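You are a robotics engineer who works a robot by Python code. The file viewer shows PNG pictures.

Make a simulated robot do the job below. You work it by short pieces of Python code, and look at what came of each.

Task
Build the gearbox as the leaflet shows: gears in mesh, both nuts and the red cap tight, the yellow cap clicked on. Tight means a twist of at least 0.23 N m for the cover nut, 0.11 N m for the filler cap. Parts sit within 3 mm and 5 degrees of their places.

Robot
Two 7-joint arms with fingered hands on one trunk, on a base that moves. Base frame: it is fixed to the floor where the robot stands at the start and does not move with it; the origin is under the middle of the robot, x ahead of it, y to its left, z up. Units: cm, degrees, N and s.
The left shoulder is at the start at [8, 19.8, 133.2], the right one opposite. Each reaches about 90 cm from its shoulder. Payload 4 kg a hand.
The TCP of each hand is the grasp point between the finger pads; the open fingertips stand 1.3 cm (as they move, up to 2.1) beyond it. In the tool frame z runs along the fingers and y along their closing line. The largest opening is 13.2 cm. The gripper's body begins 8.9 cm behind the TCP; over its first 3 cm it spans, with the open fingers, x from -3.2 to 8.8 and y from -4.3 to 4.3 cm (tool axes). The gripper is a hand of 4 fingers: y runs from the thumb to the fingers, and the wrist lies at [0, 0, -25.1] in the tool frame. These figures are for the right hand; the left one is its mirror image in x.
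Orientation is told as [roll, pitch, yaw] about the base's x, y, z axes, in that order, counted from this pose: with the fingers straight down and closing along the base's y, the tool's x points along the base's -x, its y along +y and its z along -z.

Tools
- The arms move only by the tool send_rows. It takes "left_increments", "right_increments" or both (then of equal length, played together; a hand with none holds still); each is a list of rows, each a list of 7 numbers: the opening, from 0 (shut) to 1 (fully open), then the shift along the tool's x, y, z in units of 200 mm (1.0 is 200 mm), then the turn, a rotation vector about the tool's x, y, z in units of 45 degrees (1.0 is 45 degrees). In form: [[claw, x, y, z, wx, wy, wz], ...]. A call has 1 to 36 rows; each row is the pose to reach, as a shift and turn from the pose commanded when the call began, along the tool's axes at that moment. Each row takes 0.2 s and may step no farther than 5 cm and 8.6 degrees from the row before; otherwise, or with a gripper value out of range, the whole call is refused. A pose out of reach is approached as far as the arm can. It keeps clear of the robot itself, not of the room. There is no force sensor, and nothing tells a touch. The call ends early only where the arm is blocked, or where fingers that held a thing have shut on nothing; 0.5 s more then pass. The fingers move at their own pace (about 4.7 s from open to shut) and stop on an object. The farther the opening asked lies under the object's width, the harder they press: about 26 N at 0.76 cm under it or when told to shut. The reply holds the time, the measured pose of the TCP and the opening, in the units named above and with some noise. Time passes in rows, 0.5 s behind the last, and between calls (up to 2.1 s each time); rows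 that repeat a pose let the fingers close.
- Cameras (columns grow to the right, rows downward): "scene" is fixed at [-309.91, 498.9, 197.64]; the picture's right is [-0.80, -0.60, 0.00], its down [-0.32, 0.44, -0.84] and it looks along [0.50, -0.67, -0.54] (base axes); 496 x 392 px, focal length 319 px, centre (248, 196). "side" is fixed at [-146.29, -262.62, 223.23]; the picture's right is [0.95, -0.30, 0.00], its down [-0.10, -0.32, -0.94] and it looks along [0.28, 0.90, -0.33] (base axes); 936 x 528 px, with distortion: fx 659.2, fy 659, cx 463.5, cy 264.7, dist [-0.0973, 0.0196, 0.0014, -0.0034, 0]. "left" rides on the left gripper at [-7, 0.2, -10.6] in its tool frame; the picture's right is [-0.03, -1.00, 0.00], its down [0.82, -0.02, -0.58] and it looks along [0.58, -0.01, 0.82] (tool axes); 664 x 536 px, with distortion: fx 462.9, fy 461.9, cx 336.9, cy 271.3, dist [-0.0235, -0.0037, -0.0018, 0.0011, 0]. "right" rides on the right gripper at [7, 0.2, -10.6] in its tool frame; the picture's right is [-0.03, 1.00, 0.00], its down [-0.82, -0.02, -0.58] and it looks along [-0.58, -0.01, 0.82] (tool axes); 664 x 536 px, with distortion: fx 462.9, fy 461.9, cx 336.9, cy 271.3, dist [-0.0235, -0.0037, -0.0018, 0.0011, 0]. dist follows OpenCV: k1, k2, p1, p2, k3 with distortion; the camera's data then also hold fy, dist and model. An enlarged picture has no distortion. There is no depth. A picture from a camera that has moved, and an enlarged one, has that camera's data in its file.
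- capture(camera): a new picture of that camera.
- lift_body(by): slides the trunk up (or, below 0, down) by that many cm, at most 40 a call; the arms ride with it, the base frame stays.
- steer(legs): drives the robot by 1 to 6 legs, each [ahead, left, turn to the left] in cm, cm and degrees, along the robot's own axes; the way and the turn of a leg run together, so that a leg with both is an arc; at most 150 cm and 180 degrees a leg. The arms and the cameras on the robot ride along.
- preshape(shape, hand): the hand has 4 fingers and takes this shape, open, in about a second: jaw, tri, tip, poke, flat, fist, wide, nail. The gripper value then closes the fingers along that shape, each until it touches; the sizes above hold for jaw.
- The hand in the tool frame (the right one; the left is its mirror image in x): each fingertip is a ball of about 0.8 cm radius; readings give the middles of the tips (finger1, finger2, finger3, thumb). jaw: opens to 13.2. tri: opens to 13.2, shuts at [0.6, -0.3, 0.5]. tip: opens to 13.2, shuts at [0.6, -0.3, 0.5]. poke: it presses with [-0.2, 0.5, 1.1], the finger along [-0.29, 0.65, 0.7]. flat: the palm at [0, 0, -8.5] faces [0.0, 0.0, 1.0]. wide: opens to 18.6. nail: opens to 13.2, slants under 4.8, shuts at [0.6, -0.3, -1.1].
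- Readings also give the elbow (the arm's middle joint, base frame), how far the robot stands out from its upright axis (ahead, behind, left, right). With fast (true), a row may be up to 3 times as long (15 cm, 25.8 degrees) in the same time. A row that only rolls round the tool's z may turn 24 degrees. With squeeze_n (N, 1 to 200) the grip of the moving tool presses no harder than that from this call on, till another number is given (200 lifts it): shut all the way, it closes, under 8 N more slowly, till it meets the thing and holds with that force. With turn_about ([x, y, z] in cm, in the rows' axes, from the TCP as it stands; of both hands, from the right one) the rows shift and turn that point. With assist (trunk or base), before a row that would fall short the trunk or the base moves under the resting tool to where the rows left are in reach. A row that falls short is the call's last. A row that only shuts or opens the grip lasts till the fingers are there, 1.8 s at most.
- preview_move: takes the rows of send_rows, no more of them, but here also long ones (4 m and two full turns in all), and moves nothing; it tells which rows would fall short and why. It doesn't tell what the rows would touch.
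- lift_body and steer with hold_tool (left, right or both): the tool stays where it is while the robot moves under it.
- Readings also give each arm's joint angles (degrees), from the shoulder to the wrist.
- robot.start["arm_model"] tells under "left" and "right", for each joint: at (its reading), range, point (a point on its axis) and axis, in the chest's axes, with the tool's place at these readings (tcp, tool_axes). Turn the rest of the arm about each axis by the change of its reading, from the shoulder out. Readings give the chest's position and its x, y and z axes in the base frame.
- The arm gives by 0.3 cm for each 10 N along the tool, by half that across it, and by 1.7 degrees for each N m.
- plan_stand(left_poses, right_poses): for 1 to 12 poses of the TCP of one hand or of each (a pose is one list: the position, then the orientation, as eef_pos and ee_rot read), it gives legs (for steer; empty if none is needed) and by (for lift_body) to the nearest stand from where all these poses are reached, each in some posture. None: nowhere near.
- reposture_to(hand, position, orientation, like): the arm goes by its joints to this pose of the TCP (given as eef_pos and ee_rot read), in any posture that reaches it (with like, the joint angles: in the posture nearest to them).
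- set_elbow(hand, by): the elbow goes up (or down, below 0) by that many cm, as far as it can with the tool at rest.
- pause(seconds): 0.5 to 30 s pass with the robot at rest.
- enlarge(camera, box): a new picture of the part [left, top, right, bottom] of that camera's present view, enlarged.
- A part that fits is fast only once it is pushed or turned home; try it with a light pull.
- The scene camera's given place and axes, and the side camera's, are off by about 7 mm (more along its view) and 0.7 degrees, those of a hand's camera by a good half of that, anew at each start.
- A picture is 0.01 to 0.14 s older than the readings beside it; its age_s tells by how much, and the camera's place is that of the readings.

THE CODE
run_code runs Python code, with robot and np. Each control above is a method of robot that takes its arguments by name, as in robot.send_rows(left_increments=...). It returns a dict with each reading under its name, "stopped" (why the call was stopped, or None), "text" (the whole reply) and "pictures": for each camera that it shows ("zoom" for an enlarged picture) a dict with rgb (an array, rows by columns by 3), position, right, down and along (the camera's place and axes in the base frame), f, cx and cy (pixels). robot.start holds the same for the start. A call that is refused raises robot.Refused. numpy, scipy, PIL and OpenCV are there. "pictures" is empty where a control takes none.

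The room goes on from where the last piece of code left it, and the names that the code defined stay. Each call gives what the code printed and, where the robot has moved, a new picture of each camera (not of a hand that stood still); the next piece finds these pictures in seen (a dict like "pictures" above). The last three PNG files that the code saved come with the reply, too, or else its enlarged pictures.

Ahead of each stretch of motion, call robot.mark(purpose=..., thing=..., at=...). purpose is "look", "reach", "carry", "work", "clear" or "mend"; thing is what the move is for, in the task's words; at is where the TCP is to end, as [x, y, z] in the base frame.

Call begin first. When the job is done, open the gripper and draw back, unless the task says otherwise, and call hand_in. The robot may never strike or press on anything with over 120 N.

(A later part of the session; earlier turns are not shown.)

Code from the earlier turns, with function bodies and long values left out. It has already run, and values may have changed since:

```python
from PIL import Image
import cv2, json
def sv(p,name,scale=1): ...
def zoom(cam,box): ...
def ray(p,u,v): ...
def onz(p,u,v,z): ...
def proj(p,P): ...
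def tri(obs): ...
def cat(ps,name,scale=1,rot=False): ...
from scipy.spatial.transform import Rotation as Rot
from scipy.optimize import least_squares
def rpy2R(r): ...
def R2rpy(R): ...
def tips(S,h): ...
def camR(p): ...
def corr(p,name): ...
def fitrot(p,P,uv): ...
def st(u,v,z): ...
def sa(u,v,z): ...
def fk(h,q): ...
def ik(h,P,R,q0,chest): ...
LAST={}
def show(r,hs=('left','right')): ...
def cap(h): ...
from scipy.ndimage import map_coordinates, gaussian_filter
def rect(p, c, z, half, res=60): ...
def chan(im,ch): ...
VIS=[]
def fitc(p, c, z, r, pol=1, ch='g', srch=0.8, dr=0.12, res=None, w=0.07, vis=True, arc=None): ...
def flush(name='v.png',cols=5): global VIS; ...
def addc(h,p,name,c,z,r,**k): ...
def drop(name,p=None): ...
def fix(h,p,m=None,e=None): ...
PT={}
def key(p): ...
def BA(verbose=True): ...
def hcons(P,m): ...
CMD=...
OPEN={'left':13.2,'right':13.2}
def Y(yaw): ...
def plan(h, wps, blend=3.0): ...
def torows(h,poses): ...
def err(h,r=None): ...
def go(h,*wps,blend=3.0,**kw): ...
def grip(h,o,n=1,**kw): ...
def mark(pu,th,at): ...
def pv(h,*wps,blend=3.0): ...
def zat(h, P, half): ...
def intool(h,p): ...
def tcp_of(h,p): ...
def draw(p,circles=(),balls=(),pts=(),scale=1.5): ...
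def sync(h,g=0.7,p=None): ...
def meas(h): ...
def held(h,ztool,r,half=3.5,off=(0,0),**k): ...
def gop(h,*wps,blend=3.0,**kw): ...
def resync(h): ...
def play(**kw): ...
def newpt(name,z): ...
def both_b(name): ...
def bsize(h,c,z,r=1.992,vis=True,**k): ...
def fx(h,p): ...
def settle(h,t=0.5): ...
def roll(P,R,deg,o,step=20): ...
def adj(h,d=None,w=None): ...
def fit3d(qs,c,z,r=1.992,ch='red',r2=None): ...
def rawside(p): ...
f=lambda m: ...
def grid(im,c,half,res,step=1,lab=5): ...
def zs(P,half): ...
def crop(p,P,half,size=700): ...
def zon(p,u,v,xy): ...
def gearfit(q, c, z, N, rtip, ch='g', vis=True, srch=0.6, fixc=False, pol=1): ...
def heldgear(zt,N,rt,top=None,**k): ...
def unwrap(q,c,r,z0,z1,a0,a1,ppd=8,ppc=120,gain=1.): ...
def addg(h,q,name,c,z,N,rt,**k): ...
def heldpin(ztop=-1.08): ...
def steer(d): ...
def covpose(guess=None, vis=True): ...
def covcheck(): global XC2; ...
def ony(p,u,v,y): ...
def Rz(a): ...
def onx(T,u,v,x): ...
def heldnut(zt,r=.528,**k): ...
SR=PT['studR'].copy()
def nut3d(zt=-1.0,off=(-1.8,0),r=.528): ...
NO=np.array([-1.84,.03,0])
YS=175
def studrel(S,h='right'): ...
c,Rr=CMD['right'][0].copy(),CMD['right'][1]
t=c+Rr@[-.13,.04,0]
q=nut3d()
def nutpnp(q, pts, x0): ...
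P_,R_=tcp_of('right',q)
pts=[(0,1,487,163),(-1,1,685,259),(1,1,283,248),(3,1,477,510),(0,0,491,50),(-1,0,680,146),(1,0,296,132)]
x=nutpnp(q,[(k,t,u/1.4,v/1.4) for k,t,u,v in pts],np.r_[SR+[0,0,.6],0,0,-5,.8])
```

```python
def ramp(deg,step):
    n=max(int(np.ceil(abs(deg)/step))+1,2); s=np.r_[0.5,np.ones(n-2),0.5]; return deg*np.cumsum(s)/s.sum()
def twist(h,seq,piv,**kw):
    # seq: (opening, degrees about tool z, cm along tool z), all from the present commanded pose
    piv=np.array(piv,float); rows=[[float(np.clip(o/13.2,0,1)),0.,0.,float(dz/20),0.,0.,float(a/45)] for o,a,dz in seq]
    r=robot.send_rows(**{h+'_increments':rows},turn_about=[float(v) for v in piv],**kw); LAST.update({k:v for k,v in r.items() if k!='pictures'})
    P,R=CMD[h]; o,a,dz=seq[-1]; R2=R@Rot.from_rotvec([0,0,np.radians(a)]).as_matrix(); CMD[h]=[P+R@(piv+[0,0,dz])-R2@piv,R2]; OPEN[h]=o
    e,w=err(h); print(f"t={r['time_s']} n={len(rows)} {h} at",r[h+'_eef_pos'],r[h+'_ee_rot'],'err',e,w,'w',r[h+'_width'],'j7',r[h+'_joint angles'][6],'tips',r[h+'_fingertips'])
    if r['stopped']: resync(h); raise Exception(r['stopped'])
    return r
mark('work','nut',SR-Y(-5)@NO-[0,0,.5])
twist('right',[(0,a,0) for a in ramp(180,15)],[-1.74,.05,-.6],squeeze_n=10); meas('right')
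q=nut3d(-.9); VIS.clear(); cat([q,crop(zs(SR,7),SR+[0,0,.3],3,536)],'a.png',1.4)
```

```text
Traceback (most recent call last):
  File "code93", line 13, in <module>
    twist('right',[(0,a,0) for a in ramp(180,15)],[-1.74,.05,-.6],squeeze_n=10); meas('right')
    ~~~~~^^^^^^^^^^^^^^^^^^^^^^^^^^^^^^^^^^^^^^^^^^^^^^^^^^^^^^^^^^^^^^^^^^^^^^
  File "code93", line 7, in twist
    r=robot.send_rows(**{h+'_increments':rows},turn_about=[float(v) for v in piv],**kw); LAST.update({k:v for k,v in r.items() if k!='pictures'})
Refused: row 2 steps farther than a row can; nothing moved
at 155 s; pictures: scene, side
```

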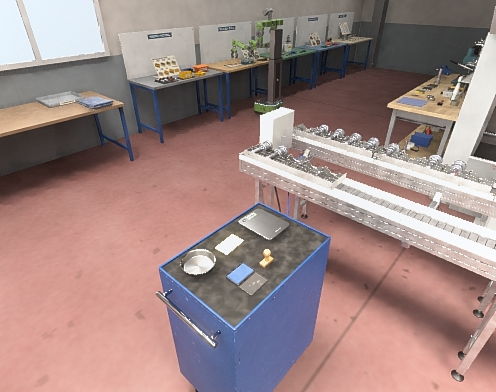

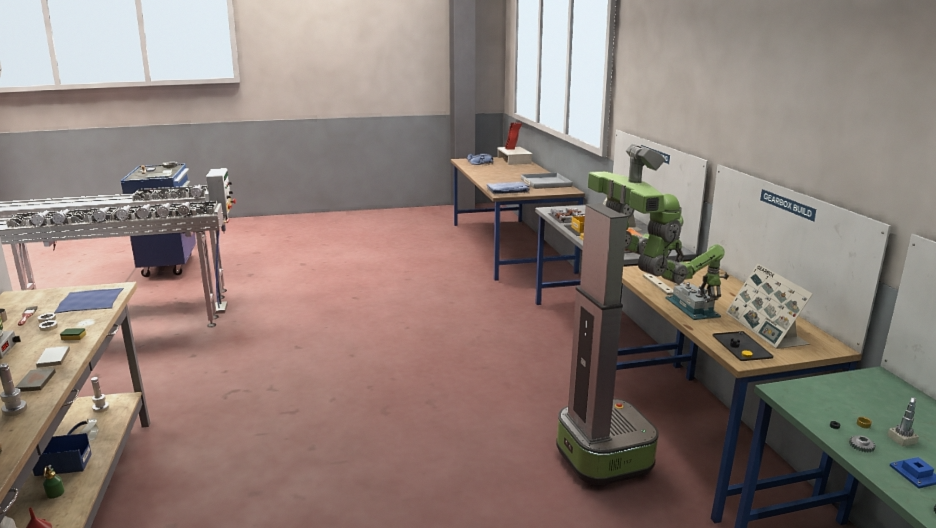

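```python
twist('right',[(0,a,0) for a in ramp(180,8.4)],[-1.74,.05,-.6],squeeze_n=10); meas('right')
q=nut3d(-.9); VIS.clear(); cat([q,crop(zs(SR,7),SR+[0,0,.3],3,536)],'a.png',1.4)
```

```text
t=160.4 n=23 right at [61.5, -9.35, 94.09] [0.1, -0.6, -4.9] err [-0.05 -0.04  0.19] [ 0.05 -0.61  0.1 ] w 0.56 j7 47.8 tips [[1.78, 0.39, -1.1], [-1.85, 1.48, -1.14], [-1.8, -1.5, -1.19], [1.82, -0.81, -1.16]]
dev [ 0.02 -0.05  0.18] [-0.02 -0.64  0.08]
nut in tool [-1.83  0.02 -0.9 ] 0.536 0.97 by size [-1.71  0.03 -1.04]
at 160 s; pictures: scene, right, side, a.png
```

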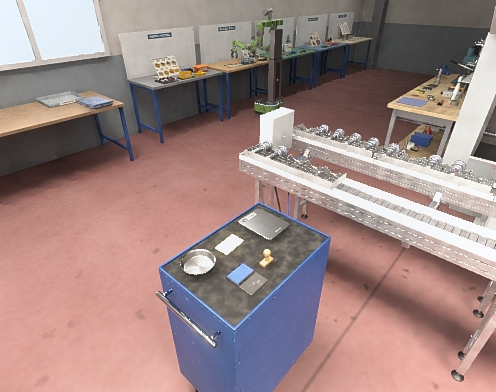

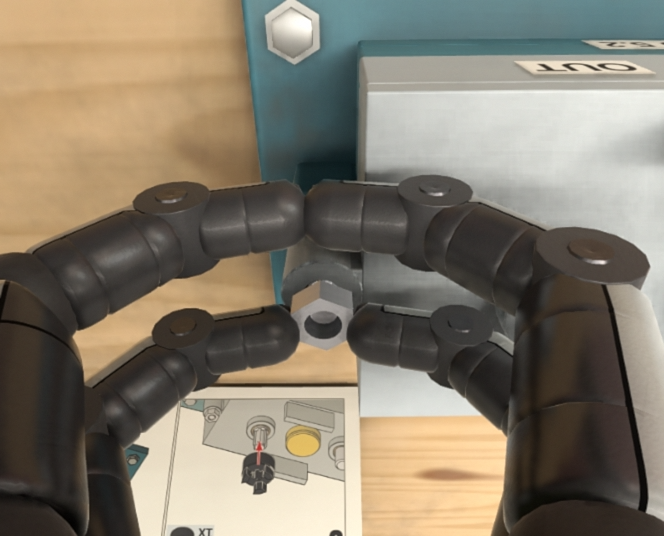

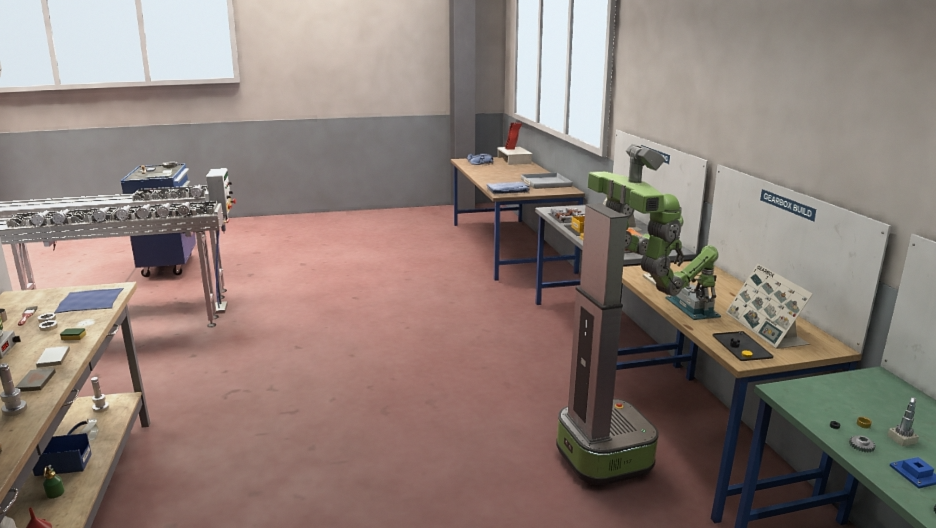

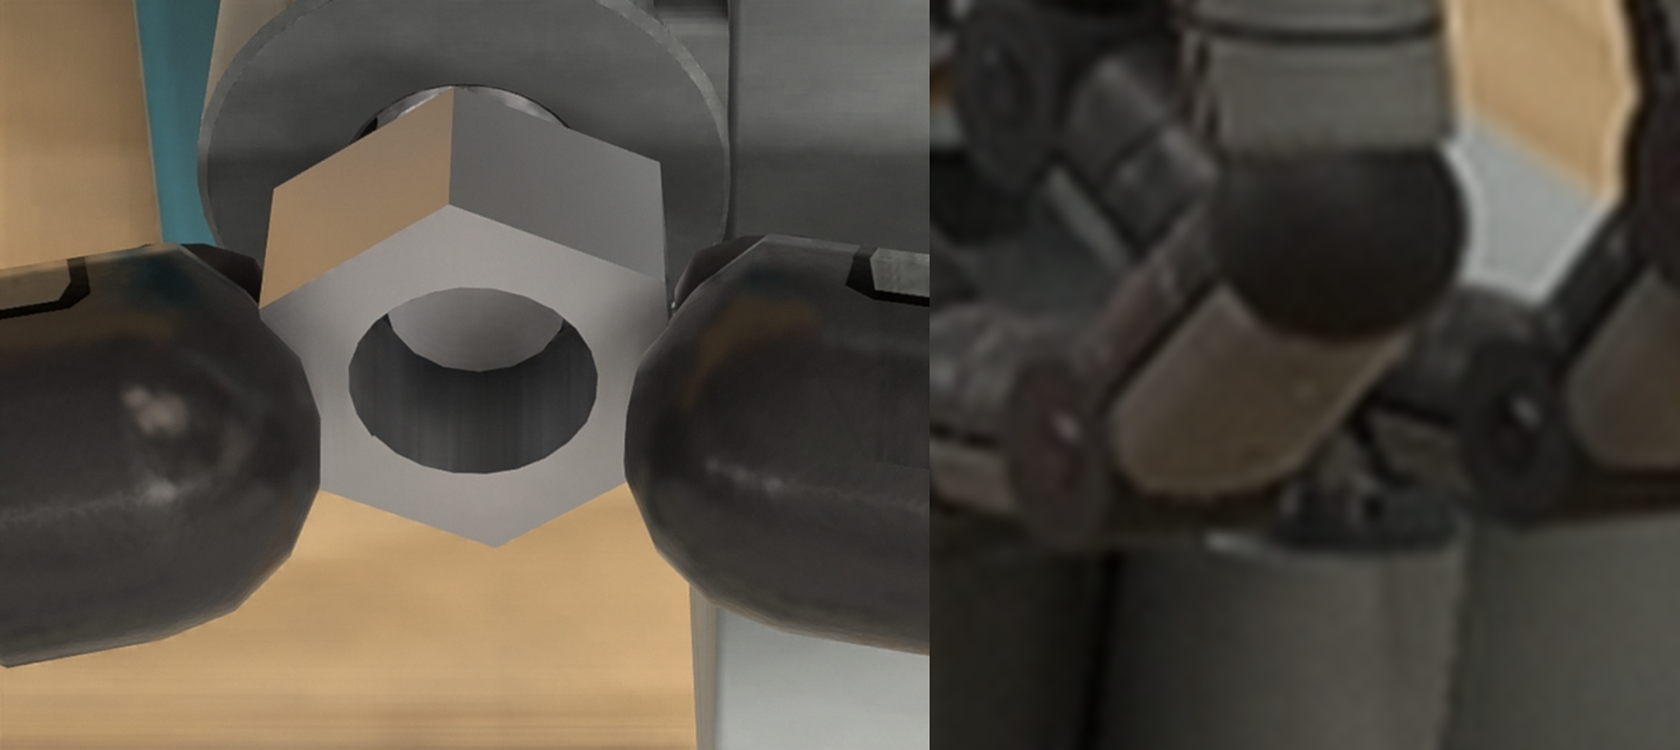

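```python
def hexang(q,C,vis=True):
    res=110; half=1.5; im=rect(q,C,C[2],half,res); n=im.shape[0]; g=gaussian_filter(im.astype(float),(1.2,1.2,0)); gy,gx=np.gradient(g,axis=(0,1)); s=np.linspace(-.42,.42,25); best=[]
    for a in np.arange(0,60,.5):
        for k in(.985,1,1.015):
            A=np.radians(a+30+60*np.arange(6))[:,None]; X=.85*k*np.cos(A)-s*np.sin(A); Yy=.85*k*np.sin(A)+s*np.cos(A); U=(n-1)/2-Yy*res; V=(n-1)/2-X*res
            v=np.sqrt(sum((map_coordinates(gx[...,c],[V,U],order=1)*np.sin(A)+map_coordinates(gy[...,c],[V,U],order=1)*np.cos(A))**2 for c in range(3))); best.append(((v/(v+3)).mean(),a))
    sc,a=max(best)
    if vis:
        o=im.copy()
        for A in np.radians(a+60*np.arange(6)): cv2.circle(o,(int((n-1)/2-.982*np.sin(A)*res),int((n-1)/2-.982*np.cos(A)*res)),3,(0,255,0),-1)
        VIS.append(cv2.resize(o,(360,360)))
    return a,sc
def nutstate(S,ztop,vis=True):
    p=cap('right'); P_,R_=tcp_of('right',p); zt=P_[2]-ztop if ztop>50 else ztop; c=P_+R_@[-1.8,0,zt]; q=zat('right',c,1.7)
    C,rr,ql=fitc(q,c,c[2],.528,pol=0,srch=.4,dr=.03,vis=False); a,sc=hexang(q,C,vis); yaw=R2rpy(R_)[2]; lag=(a-yaw+30)%60-30; T=R_.T@(C-P_)
    print(f'nut tool {T} r {rr:.3f} q {ql} angle {a} lag {lag:.1f} sc {sc:.2f} yaw {yaw:.2f}'); return T,lag,q
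PV=[-1.78,.03,-.8]
seq=[(2.5,0,0)]+[(2.5,a,.2*min(1,a/-60)) for a in ramp(-180,17)]
twist('right',seq,PV,fast=True); meas('right')
T,lag,q=nutstate(SR,95.07); flush(); sv(q,'a.png')
```

```text
t=164.7 n=13 right at [65.03, -9.72, 93.52] [0.1, 0.2, 175.2] err [-0.07 -0.16 -0.18] [-0.12 -0.19  0.2 ] w 2.56 j7 -117.5 tips [[1.81, 2.11, -1.04], [-1.86, 2.13, -1.14], [-1.81, -2.01, -1.13], [1.75, -2.05, -1.08]]
dev [-0.03 -0.12 -0.11] [-0.13 -0.22  0.13]
nut tool [-1.85 -0.09 -1.41] r 0.531 q 0.77 angle 58.5 lag 3.4 sc 0.90 yaw 175.06
at 165 s; pictures: scene, right, side, v.png, a.png
```

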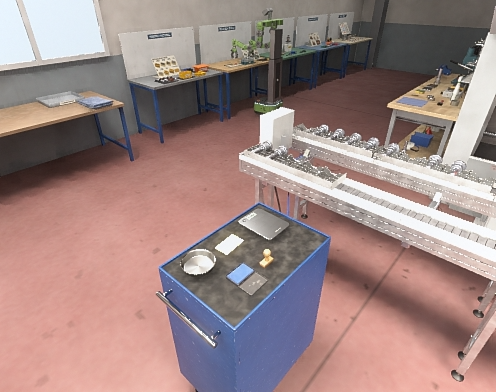

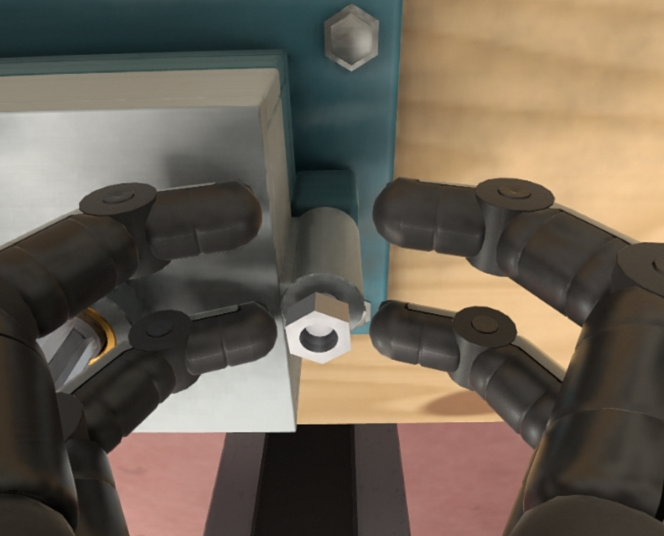

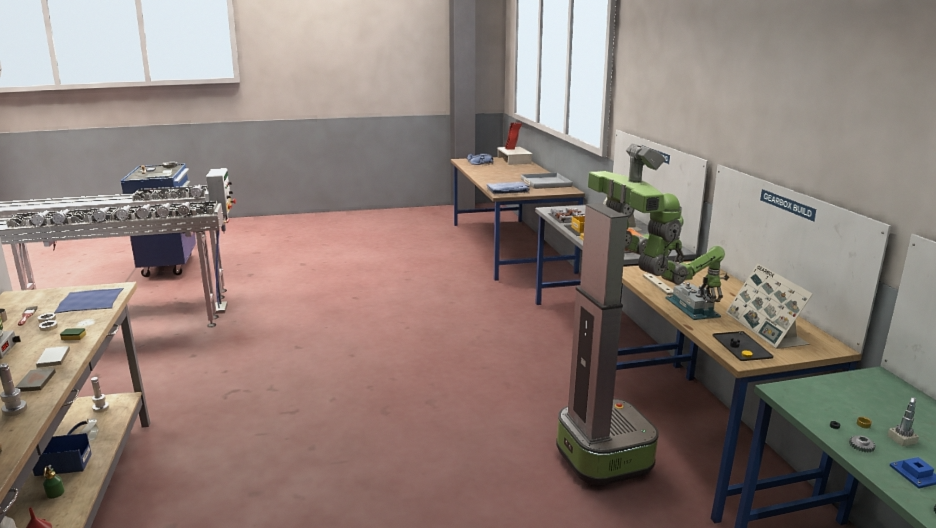

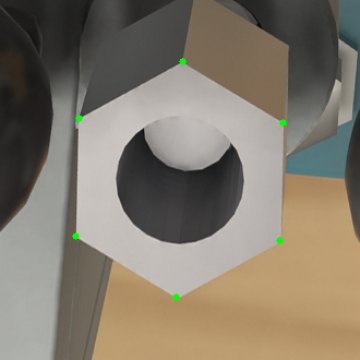

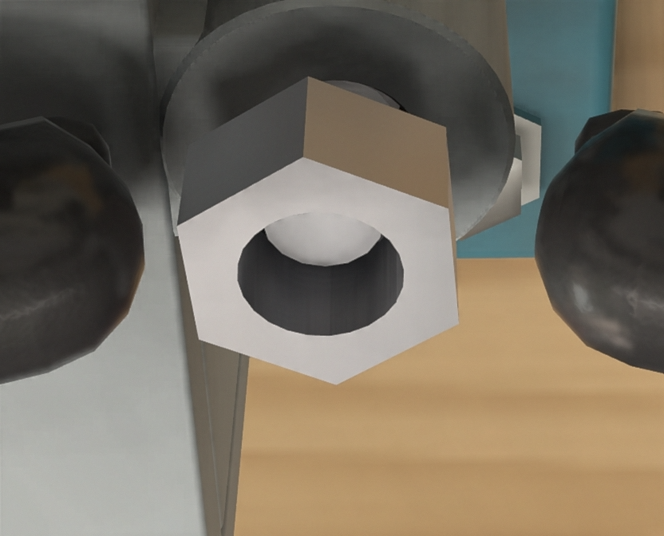

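```python
def cycle(deg,dz,op=2.5,step=17,sq=10):
    f=ramp(deg,step); seq=[(0.9,0,0)]+[(0.9,a,dz*a/deg) for a in f]+[(op,deg,dz)]+[(op,deg-a,dz) for a in f]
    twist('right',seq,PV,fast=True,squeeze_n=sq)
zt=-1.43; ims=[]
for i in range(2):
    cycle(180,.02); zt+=.055
    T,lag,q=nutstate(SR,zt)
    if abs(lag)>15 or abs(T[0]+1.8)>.25 or abs(T[1])>.25: break
flush(); sv(q,'a.png')
```

```text
t=171.8 n=26 right at [65.0, -9.67, 93.53] [0.0, 0.2, 175.1] err [-0.1  -0.11 -0.15] [-0.02 -0.2   0.1 ] w 2.48 j7 -117.2 tips [[1.79, 1.95, -1.05], [-1.83, 1.98, -1.1], [-1.81, -2.01, -1.13], [1.77, -2.12, -1.13]]
nut tool [-1.78 -0.12 -1.37] r 0.530 q 0.75 angle 1.5 lag 6.4 sc 0.90 yaw 175.06
t=179.1 n=26 right at [64.92, -9.75, 93.69] [0.2, 0.2, 175.2] err [-0.18 -0.19  0.03] [-0.22 -0.18  0.2 ] w 2.43 j7 -118.4 tips [[1.79, 1.95, -1.05], [-1.83, 1.98, -1.1], [-1.81, -2.01, -1.13], [1.77, -2.12, -1.13]]
nut tool [-1.69 -0.13 -1.32] r 0.524 q 0.74 angle 2.5 lag 7.3 sc 0.90 yaw 175.18
at 179 s; pictures: scene, side, v.png, a.png
```

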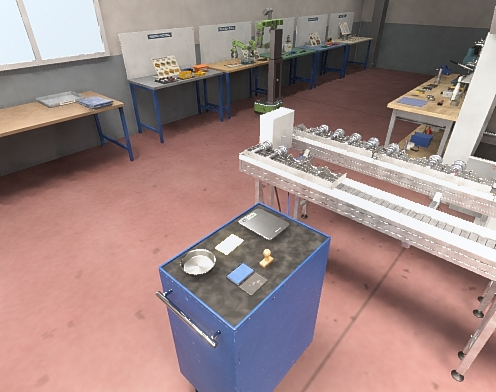

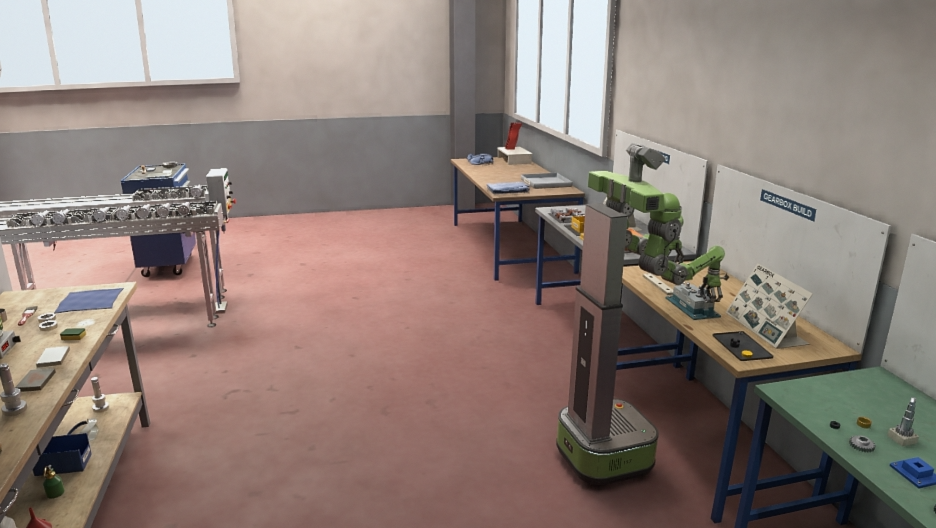

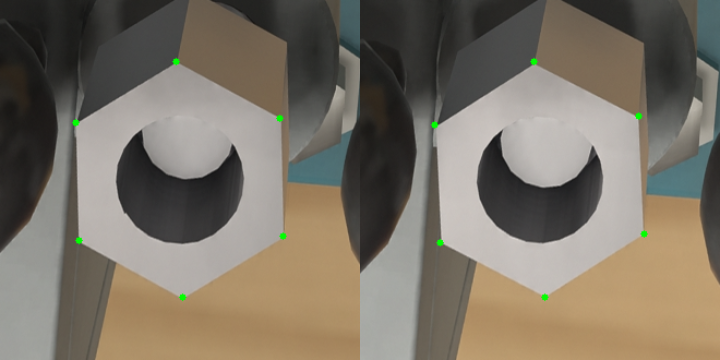

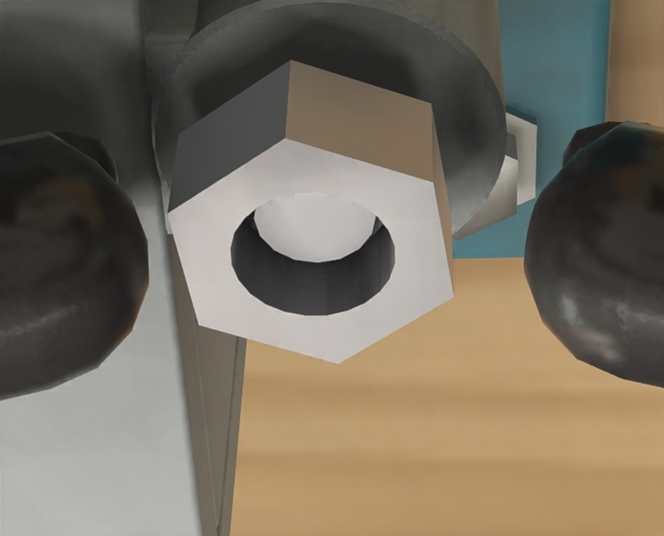

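```python
import inspect
mark('work','nut',CMD['right'][0])
qs=[]
for i in range(4):
    cycle(180,.03); zt+=.045
    T,lag,q=nutstate(SR,zt); qs.append(q)
    if abs(lag)>20: break
flush(); print(zt, CMD['right'][0])
cat(qs,'n.png',0.6)
```

```text
t=186.5 n=26 right at [65.05, -9.76, 93.62] [0.0, 0.2, 175.3] err [-0.05 -0.2  -0.01] [-0.02 -0.2   0.3 ] w 2.46 j7 -118.1 tips [[1.75, 2.17, -1.04], [-1.83, 1.98, -1.1], [-1.84, -2.13, -1.15], [1.8, -2.01, -1.11]]
nut tool [-1.85 -0.09 -1.28] r 0.529 q 0.76 angle 3.0 lag 7.9 sc 0.91 yaw 175.11
t=193.8 n=26 right at [64.91, -9.53, 93.43] [0.2, 0.2, 174.9] err [-0.19  0.03 -0.17] [-0.22 -0.18 -0.1 ] w 2.45 j7 -117.8 tips [[1.76, 2.02, -1.13], [-1.83, 1.98, -1.1], [-1.73, -2.04, -1.12], [1.8, -2.01, -1.11]]
nut tool [-1.7   0.01 -1.23] r 0.528 q 0.76 angle 4.0 lag 9.1 sc 0.91 yaw 174.95
t=201.1 n=26 right at [65.0, -9.75, 93.53] [0.1, 0.1, 174.9] err [-0.1  -0.19 -0.04] [-0.11 -0.09 -0.1 ] w 2.45 j7 -118.8 tips [[1.76, 2.02, -1.13], [-1.83, 1.98, -1.1], [-1.73, -2.04, -1.12], [1.8, -2.01, -1.11]]
nut tool [-1.73 -0.1  -1.18] r 0.527 q 0.81 angle 4.0 lag 9.1 sc 0.91 yaw 174.94
t=208.1 n=26 right at [64.99, -9.7, 93.44] [0.2, 0.2, 175.4] err [-0.11 -0.14 -0.1 ] [-0.22 -0.18  0.4 ] w 2.46 j7 -119.4 tips [[1.76, 2.02, -1.13], [-1.83, 1.98, -1.1], [-1.73, -2.04, -1.12], [1.8, -2.01, -1.11]]
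nut tool [-1.77 -0.08 -1.14] r 0.528 q 0.87 angle 3.0 lag 7.7 sc 0.91 yaw 175.29
-1.1400000000000003 [65.1  -9.56 93.54]
at 208 s; pictures: scene, side, v.png, n.png
```

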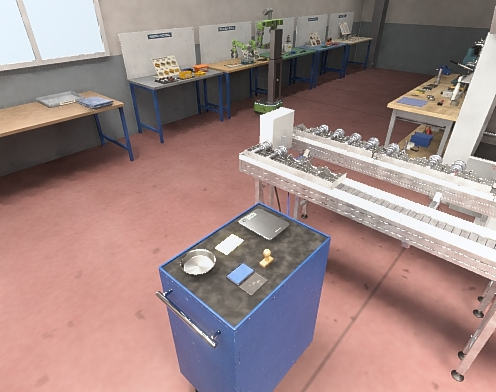

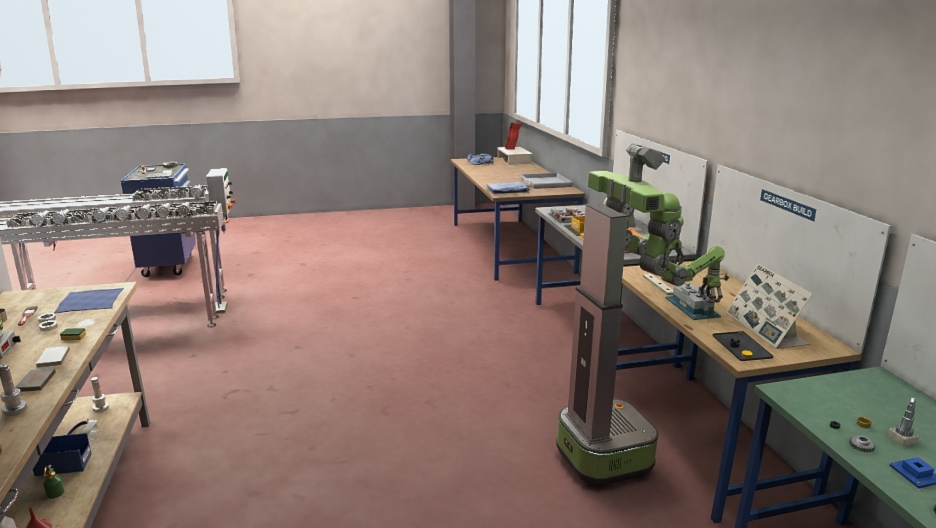

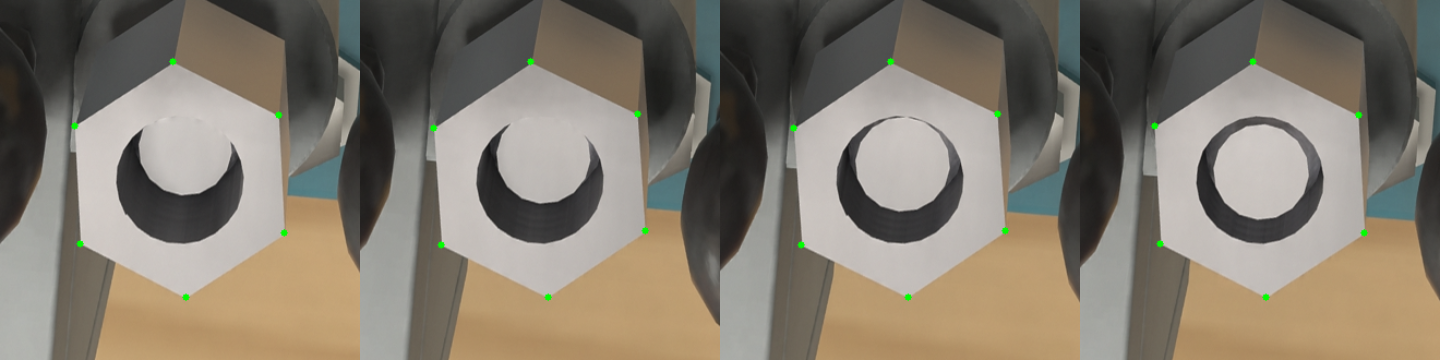

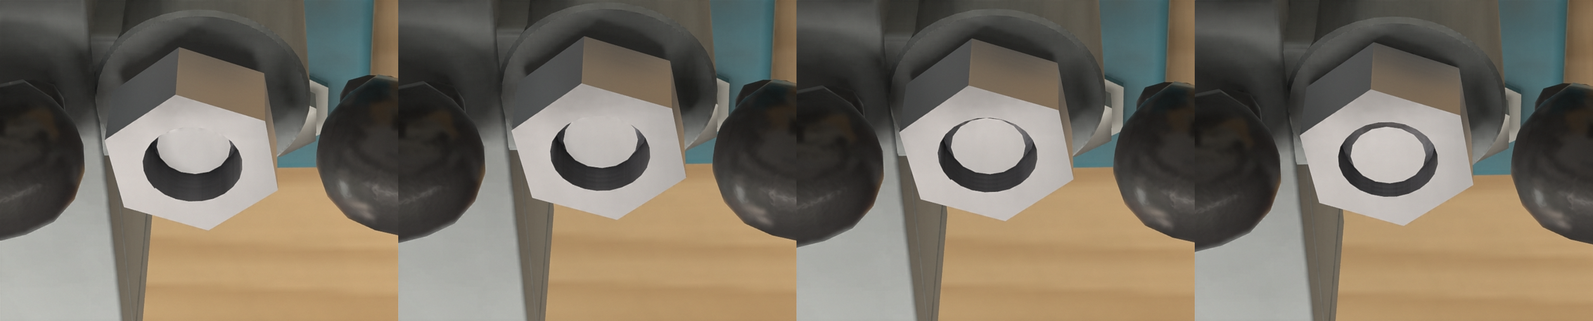

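```python
def fwd(deg,dz,sq=10,step=17,h='right',piv=None):
    f=ramp(deg,step); return twist(h,[(0.9,0,0)]+[(0.9,a,dz*a/deg) for a in f],piv or PV,fast=True,squeeze_n=sq)
def cyc2(back,deg,dz,sq=10,step=17,op=2.5,cl=0.9,h='right',piv=None,fstep=None):
    b=ramp(back,step); f=ramp(deg,fstep or step)
    return twist(h,[(op,0,0)]+[(op,-a,0) for a in b]+[(cl,-back,0)]+[(cl,a-back,dz*a/deg) for a in f],piv or PV,fast=True,squeeze_n=sq)
fwd(180,.02); zt+=.055
meas('right'); T,lag,q=nutstate(SR,zt); qs=[q]
if abs(lag)<12:
    cyc2(180,180,.02); zt+=.055; meas('right'); T,lag,q=nutstate(SR,zt); qs.append(q)
flush(); cat(qs,'n.png',1)
```

```text
t=212.2 n=13 right at [61.49, -9.41, 93.5] [-0.2, -0.2, -5.2] err [-0.06 -0.1  -0.02] [-0.22 -0.18 -0.2 ] w 0.97 j7 46.6 tips [[1.82, 1.25, -1.03], [-1.83, 1.51, -1.05], [-1.77, -1.31, -1.01], [1.74, -1.24, -1.07]]
dev [-0.05 -0.07  0.03] [-0.22 -0.1  -0.21]
nut tool [-1.75  0.1  -1.09] r 0.525 q 1.0 angle 1.5 lag 6.7 sc 0.60 yaw -5.21
t=219.5 n=26 right at [61.29, -9.24, 93.37] [-0.1, -0.3, -4.8] err [-0.26  0.07 -0.13] [-0.13 -0.29  0.2 ] w 1.05 j7 46.3 tips [[1.82, 1.25, -1.03], [-1.83, 1.51, -1.05], [-1.76, -1.39, -0.97], [1.8, -1.24, -1.12]]
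dev [-0.23 -0.03 -0.07] [-0.13 -0.32  0.18]
nut tool [-1.91  0.04 -1.03] r 0.532 q 1.0 angle 17.0 lag 21.8 sc 0.68 yaw -4.84
at 220 s; pictures: scene, right, side, v.png, n.png
```

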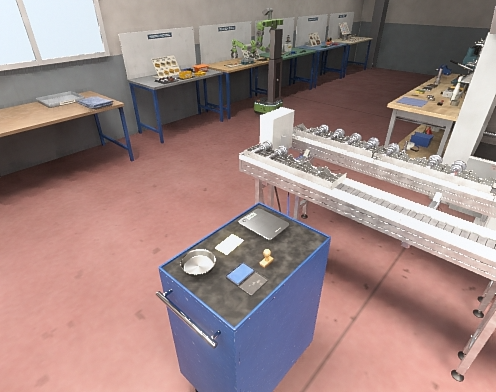

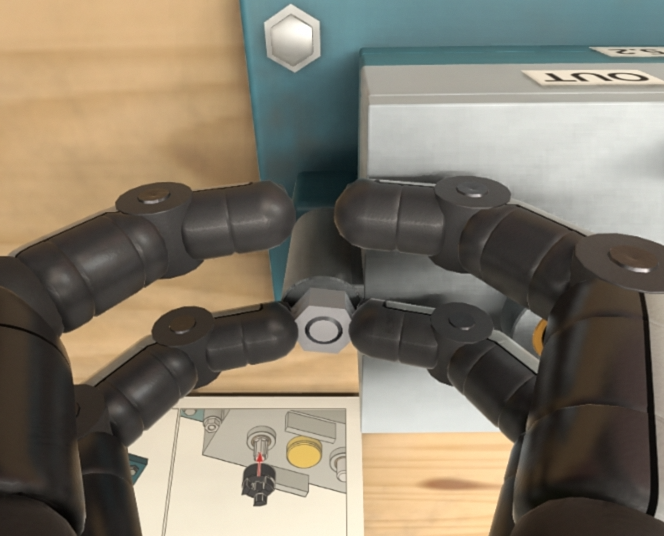

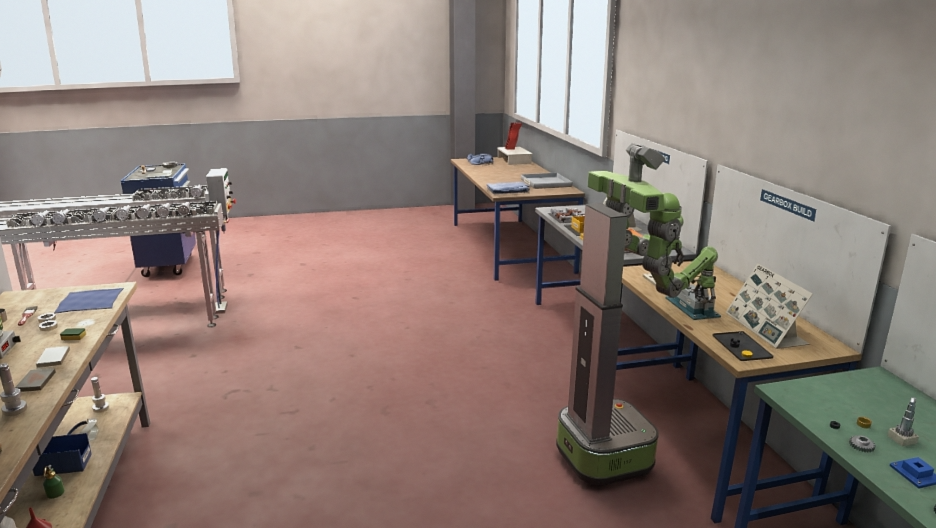

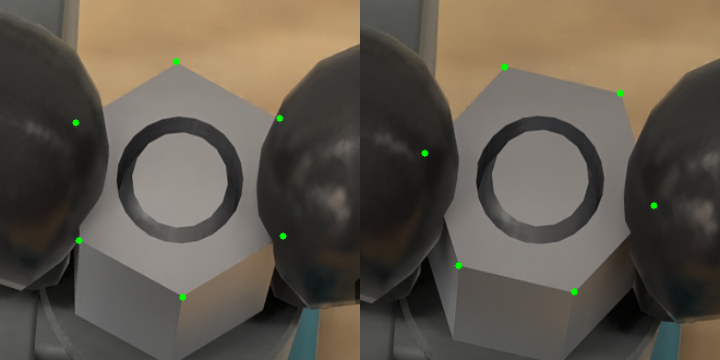

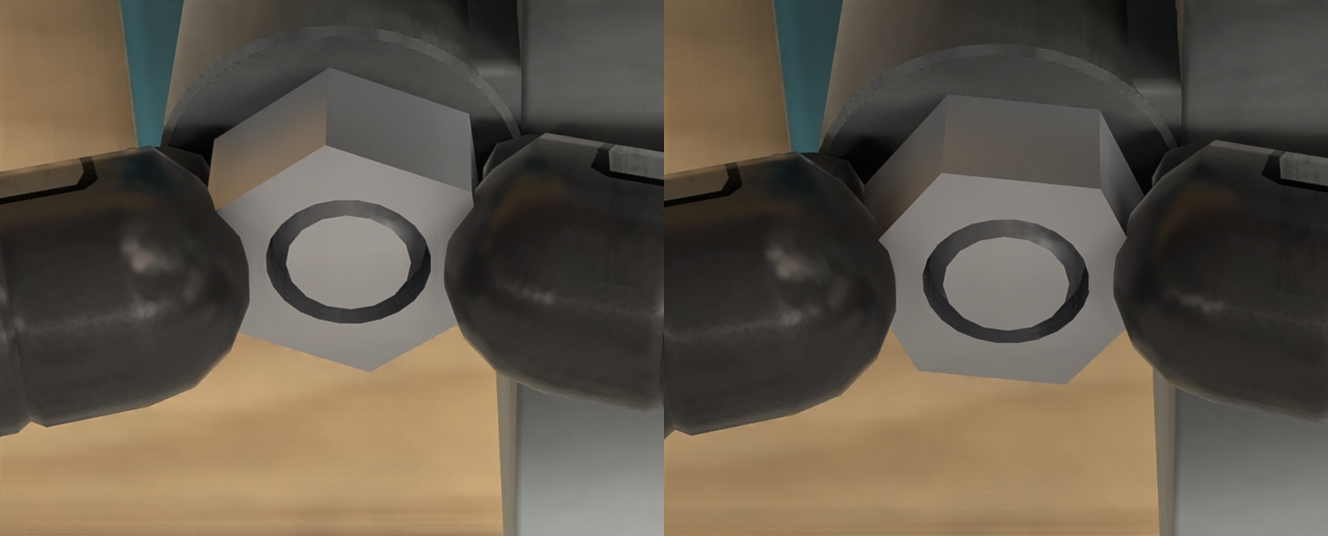

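```python
def protr(q,S,z):
    c=np.array([S[0],S[1],z])
    C,rr,ql=fitc(q,c,z,.528,pol=0,srch=.6,dr=.04,vis=True)
    C2,r2,q2=fitc(q,C,z,.399,pol=1,srch=.2,dr=.04,vis=True,w=0.04)
    d=q['position']-C; dh=d[:2]/np.linalg.norm(d[:2]); s=-(C2-C)[:2]@dh*d[2]/np.linalg.norm(d[:2])
    print('bore',C,round(rr,3),ql,'stud',C2,round(r2,3),q2,'stud above nut top %.3f'%s); return s
for q in qs: protr(q,SR,94.56)
flush()
z=zat('right',[SR[0]-0.8,SR[1],93.8],1.5); sv(z,'z.png',1.5)
```

```text
bore [63.38 -9.41 94.56] 0.533 1.0 stud [63.38 -9.41 94.56] 0.4 0.98 stud above nut top 0.000
bore [63.22 -9.54 94.56] 0.53 1.0 stud [63.24 -9.55 94.56] 0.398 0.98 stud above nut top 0.018
at 220 s; pictures: v.png, z.png
```

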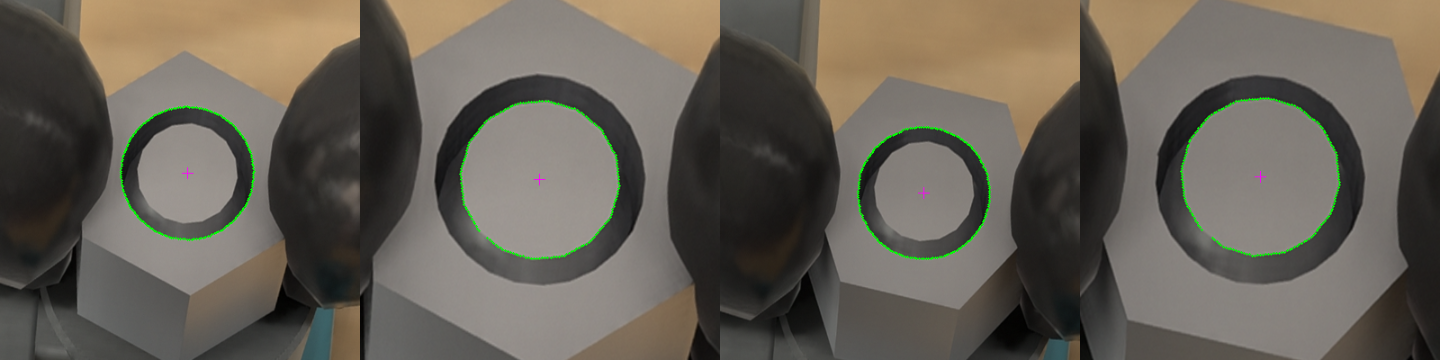

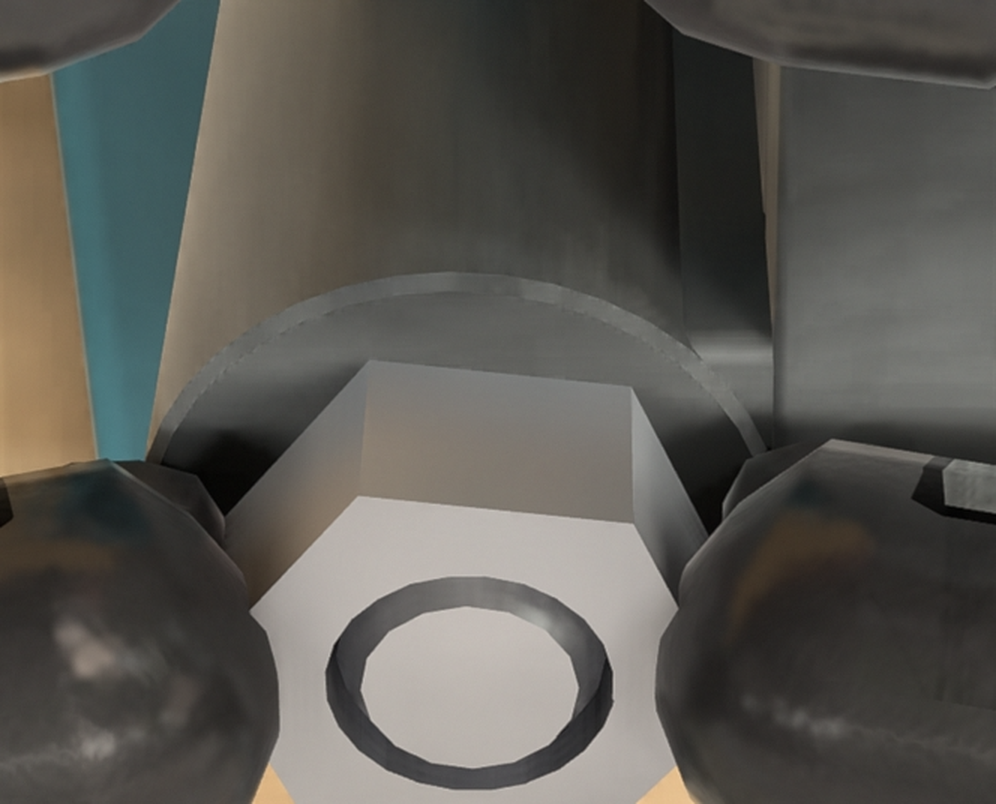

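```python
q=zat('right',[SR[0]-0.5,SR[1],94.0],2.0)
C,rr,ql=fitc(q,SR,94.54,.528,pol=0,srch=.6,dr=.04,vis=False); print(C,rr)
C=q['position']+(C-q['position'])*.528/rr; print('by size',C)
ims=[]
for dz in (0.8,1.05):
    c=C-[0,0,dz]; im=rect(q,c,c[2],2.2,150); n=im.shape[0]; im=(255*(im/255.)**0.7).astype('uint8').copy()
    for r in (1.2,1.4,1.6): cv2.circle(im,((n-1)//2,(n-1)//2),int(r*150),(0,255,0),1)
    for k in range(6):
        a=np.radians(17+60*k); cv2.circle(im,(int((n-1)/2-np.sin(a)*.9815*150),int((n-1)/2-np.cos(a)*.9815*150)),2,(255,0,0),-1)
    ims.append(im)
Image.fromarray(np.hstack(ims)).save('e.png')
s=zs(SR,3); sv(s,'s.png',1)
l=zat('left',SR,2.5); sv(l,'l.png',1)
```

```text
[63.24 -9.55 94.54] 0.5303482190641524
by size [63.2  -9.54 94.58]
at 220 s; pictures: e.png, s.png, l.png
```

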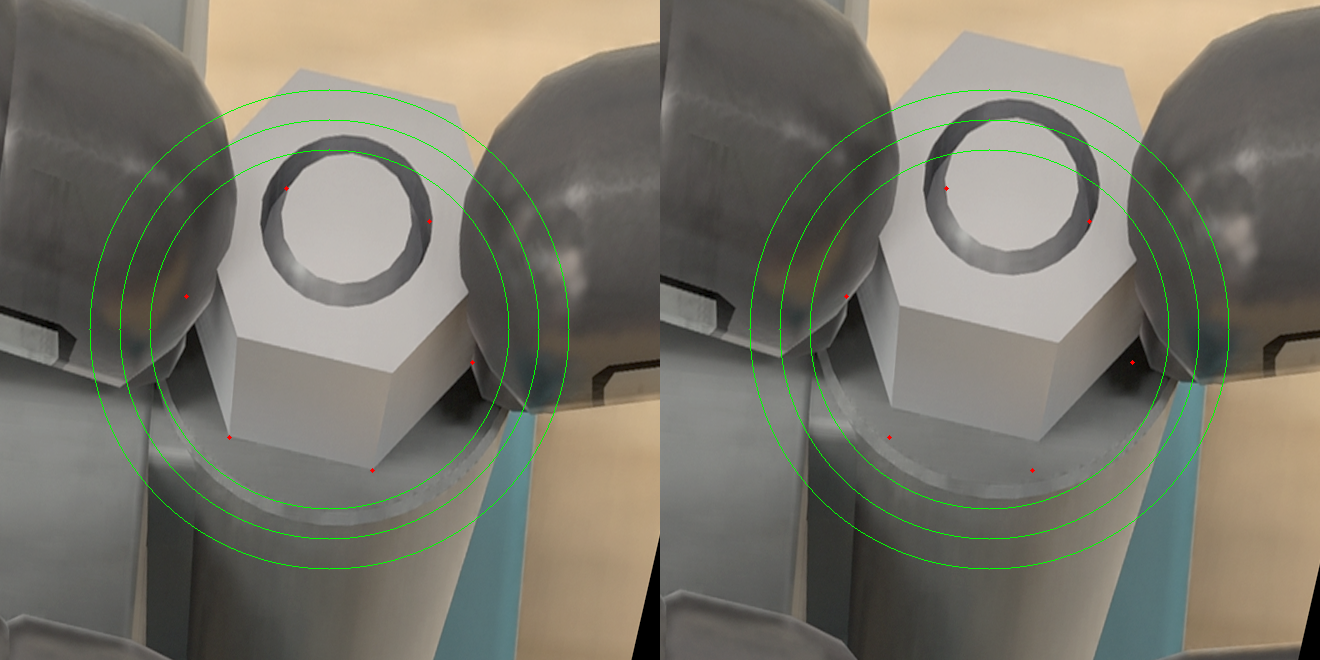

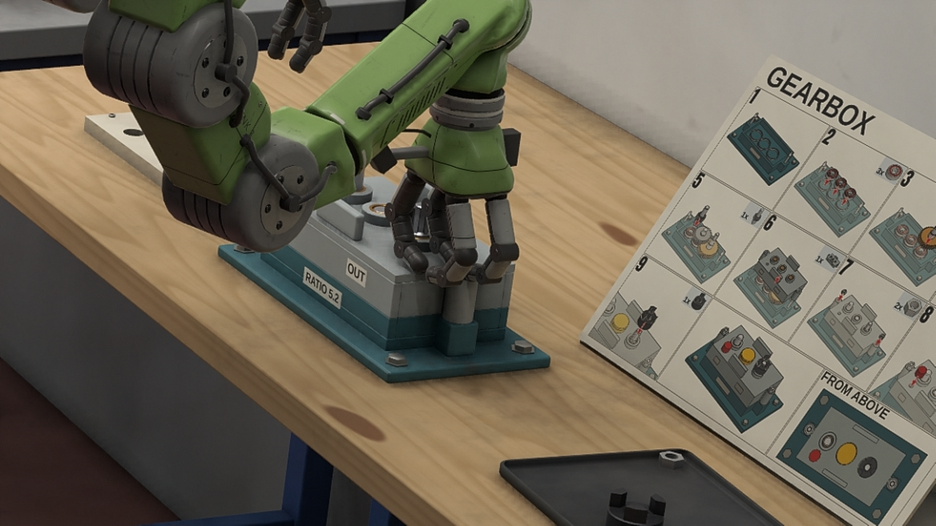

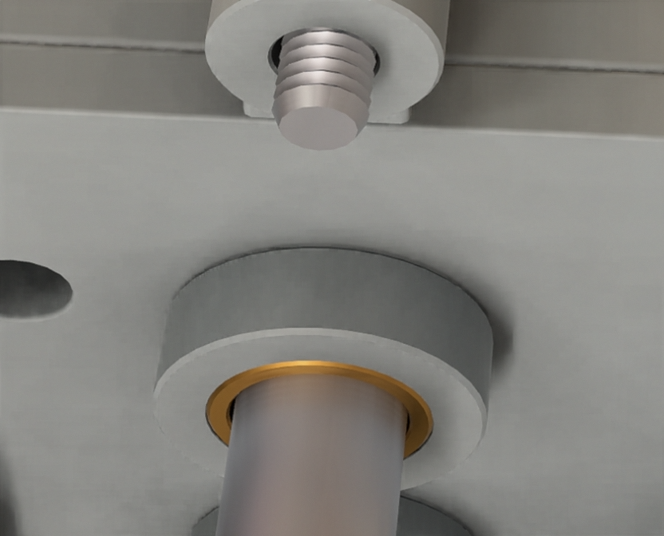

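```python
SL=np.array(PT['studL'])
l=zat('left',SL-[0,0,0.5],1.6)
C,rr,ql=fitc(l,SL,94.56,.4,pol=0,srch=.5,dr=.06); print('top',C,rr,ql)
for z in (93.76,93.6,93.45):
    C2,r2,q2=fitc(l,[C[0],C[1],z],z,1.12,pol=0,srch=.4,dr=.06,w=0.04); print(z,'ear',C2-C,r2,q2)
flush(); sv(l,'l.png',2)
for z in (93.78,93.6):
    C2,r2,q2=fitc(q,[63.2,-9.54,z],z,1.18,pol=0,srch=.3,dr=.02,w=0.04,arc=(110,250),vis=False); print(z,'ear R',C2-[63.2,-9.54,z],r2,q2)
```

```text
top [65.49 14.98 94.56] 0.3929771915893522 0.82
93.76 ear [-0.05 -0.07 -0.8 ] 1.1915320722524174 0.27
93.6 ear [-0.07 -0.23 -0.96] 1.2443769238390785 0.76
93.45 ear [-0.11 -0.47 -1.11] 1.2559648724458257 0.76
93.78 ear R [ 0.03 -0.25  0.  ] 1.1073695535682777 0.23
93.6 ear R [0.19 0.24 0.  ] 1.1466291779635485 0.17
at 220 s; pictures: v.png, l.png
```

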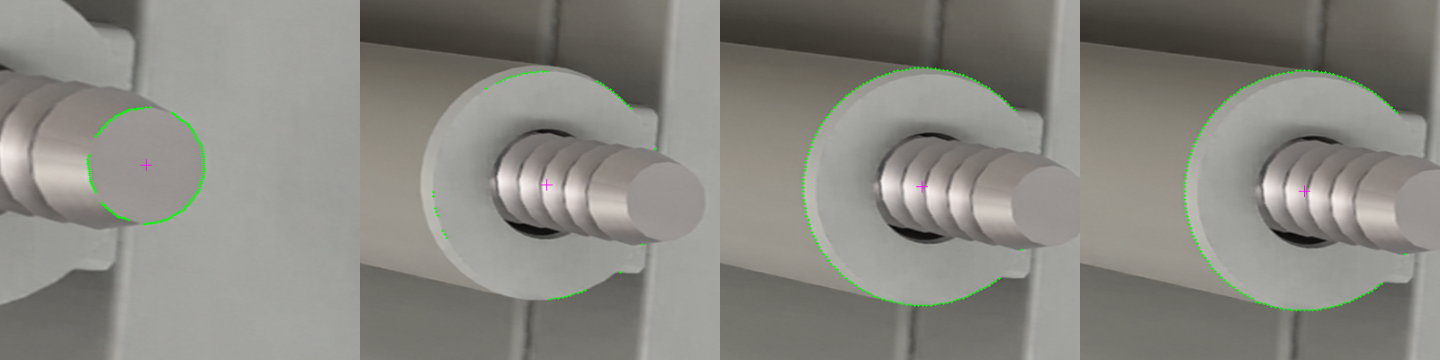

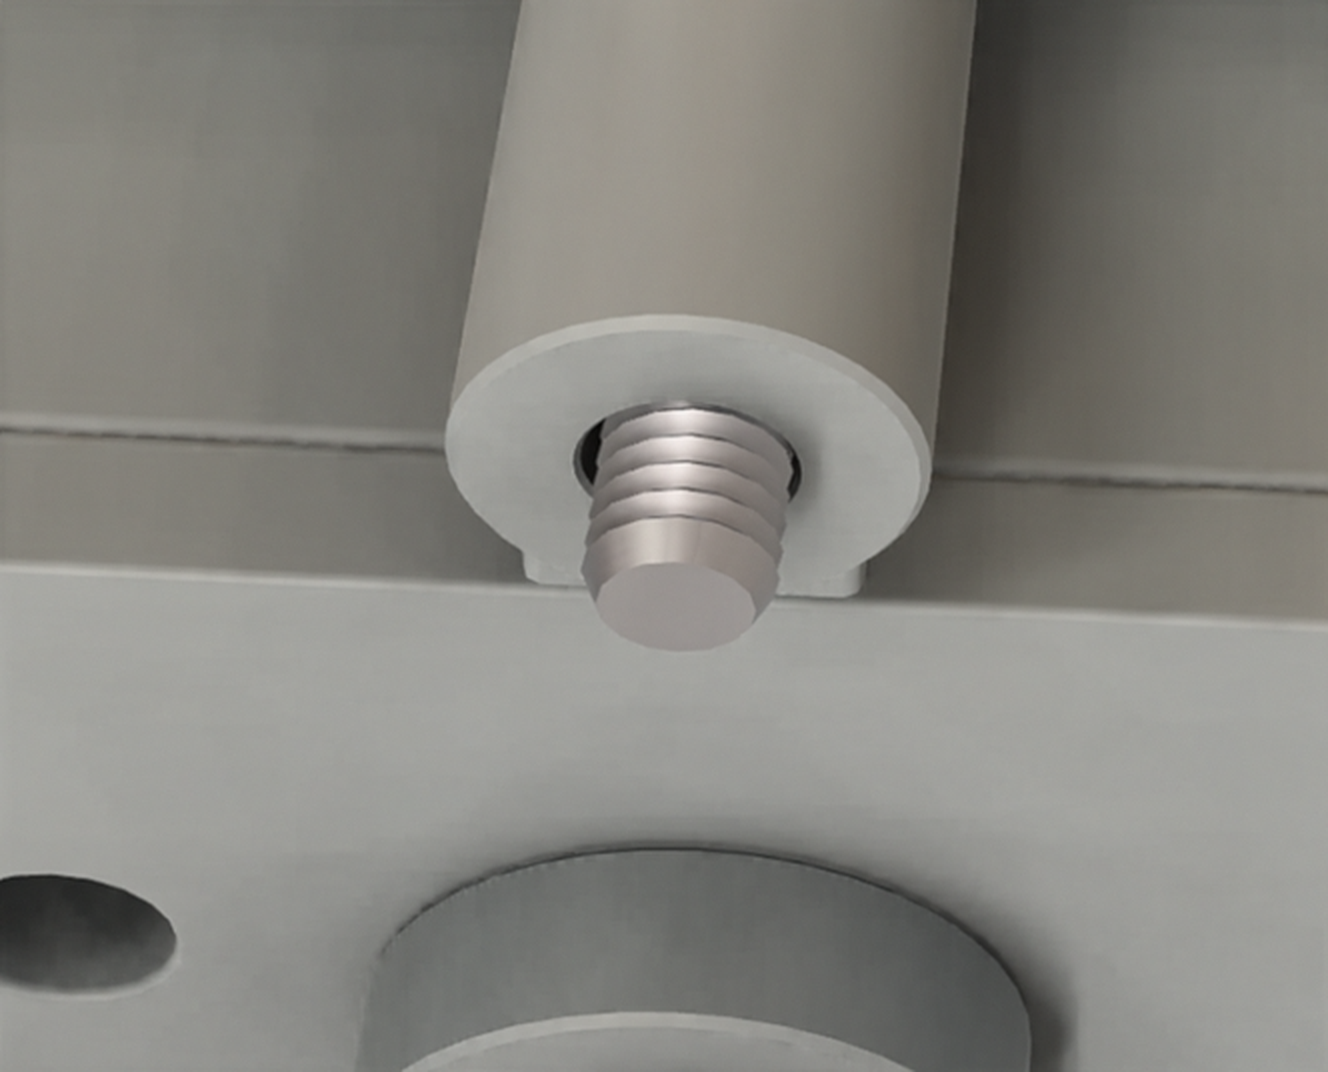

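```python
A0=cap('right')
cyc2(82,50,0,sq=200,cl=0,fstep=8.4)
meas('right'); T,lag,q=nutstate(SR,-1.06); protr(q,SR,94.56); A1=cap('right'); flush(); sv(q,'n.png',1)
```

```text
t=224.7 n=15 right at [61.65, -10.37, 93.41] [-0.3, -0.4, 27.1] err [-0.11 -0.1  -0.09] [-0.09 -0.49  0.1 ] w 0.53 j7 15.9 tips [[1.83, 0.49, -1.14], [-1.73, 1.45, -1.07], [-1.72, -1.42, -1.14], [1.83, -0.76, -1.14]]
dev [-0.07 -0.09 -0.04] [-0.14 -0.45  0.11]
nut tool [-1.85  0.08 -1.06] r 0.528 q 1.0 angle 15.5 lag -11.6 sc 0.67 yaw 27.12
bore [63.35 -9.43 94.56] 0.529 1.0 stud [63.36 -9.42 94.56] 0.398 1.0 stud above nut top 0.018
at 225 s; pictures: scene, right, side, v.png, n.png
```

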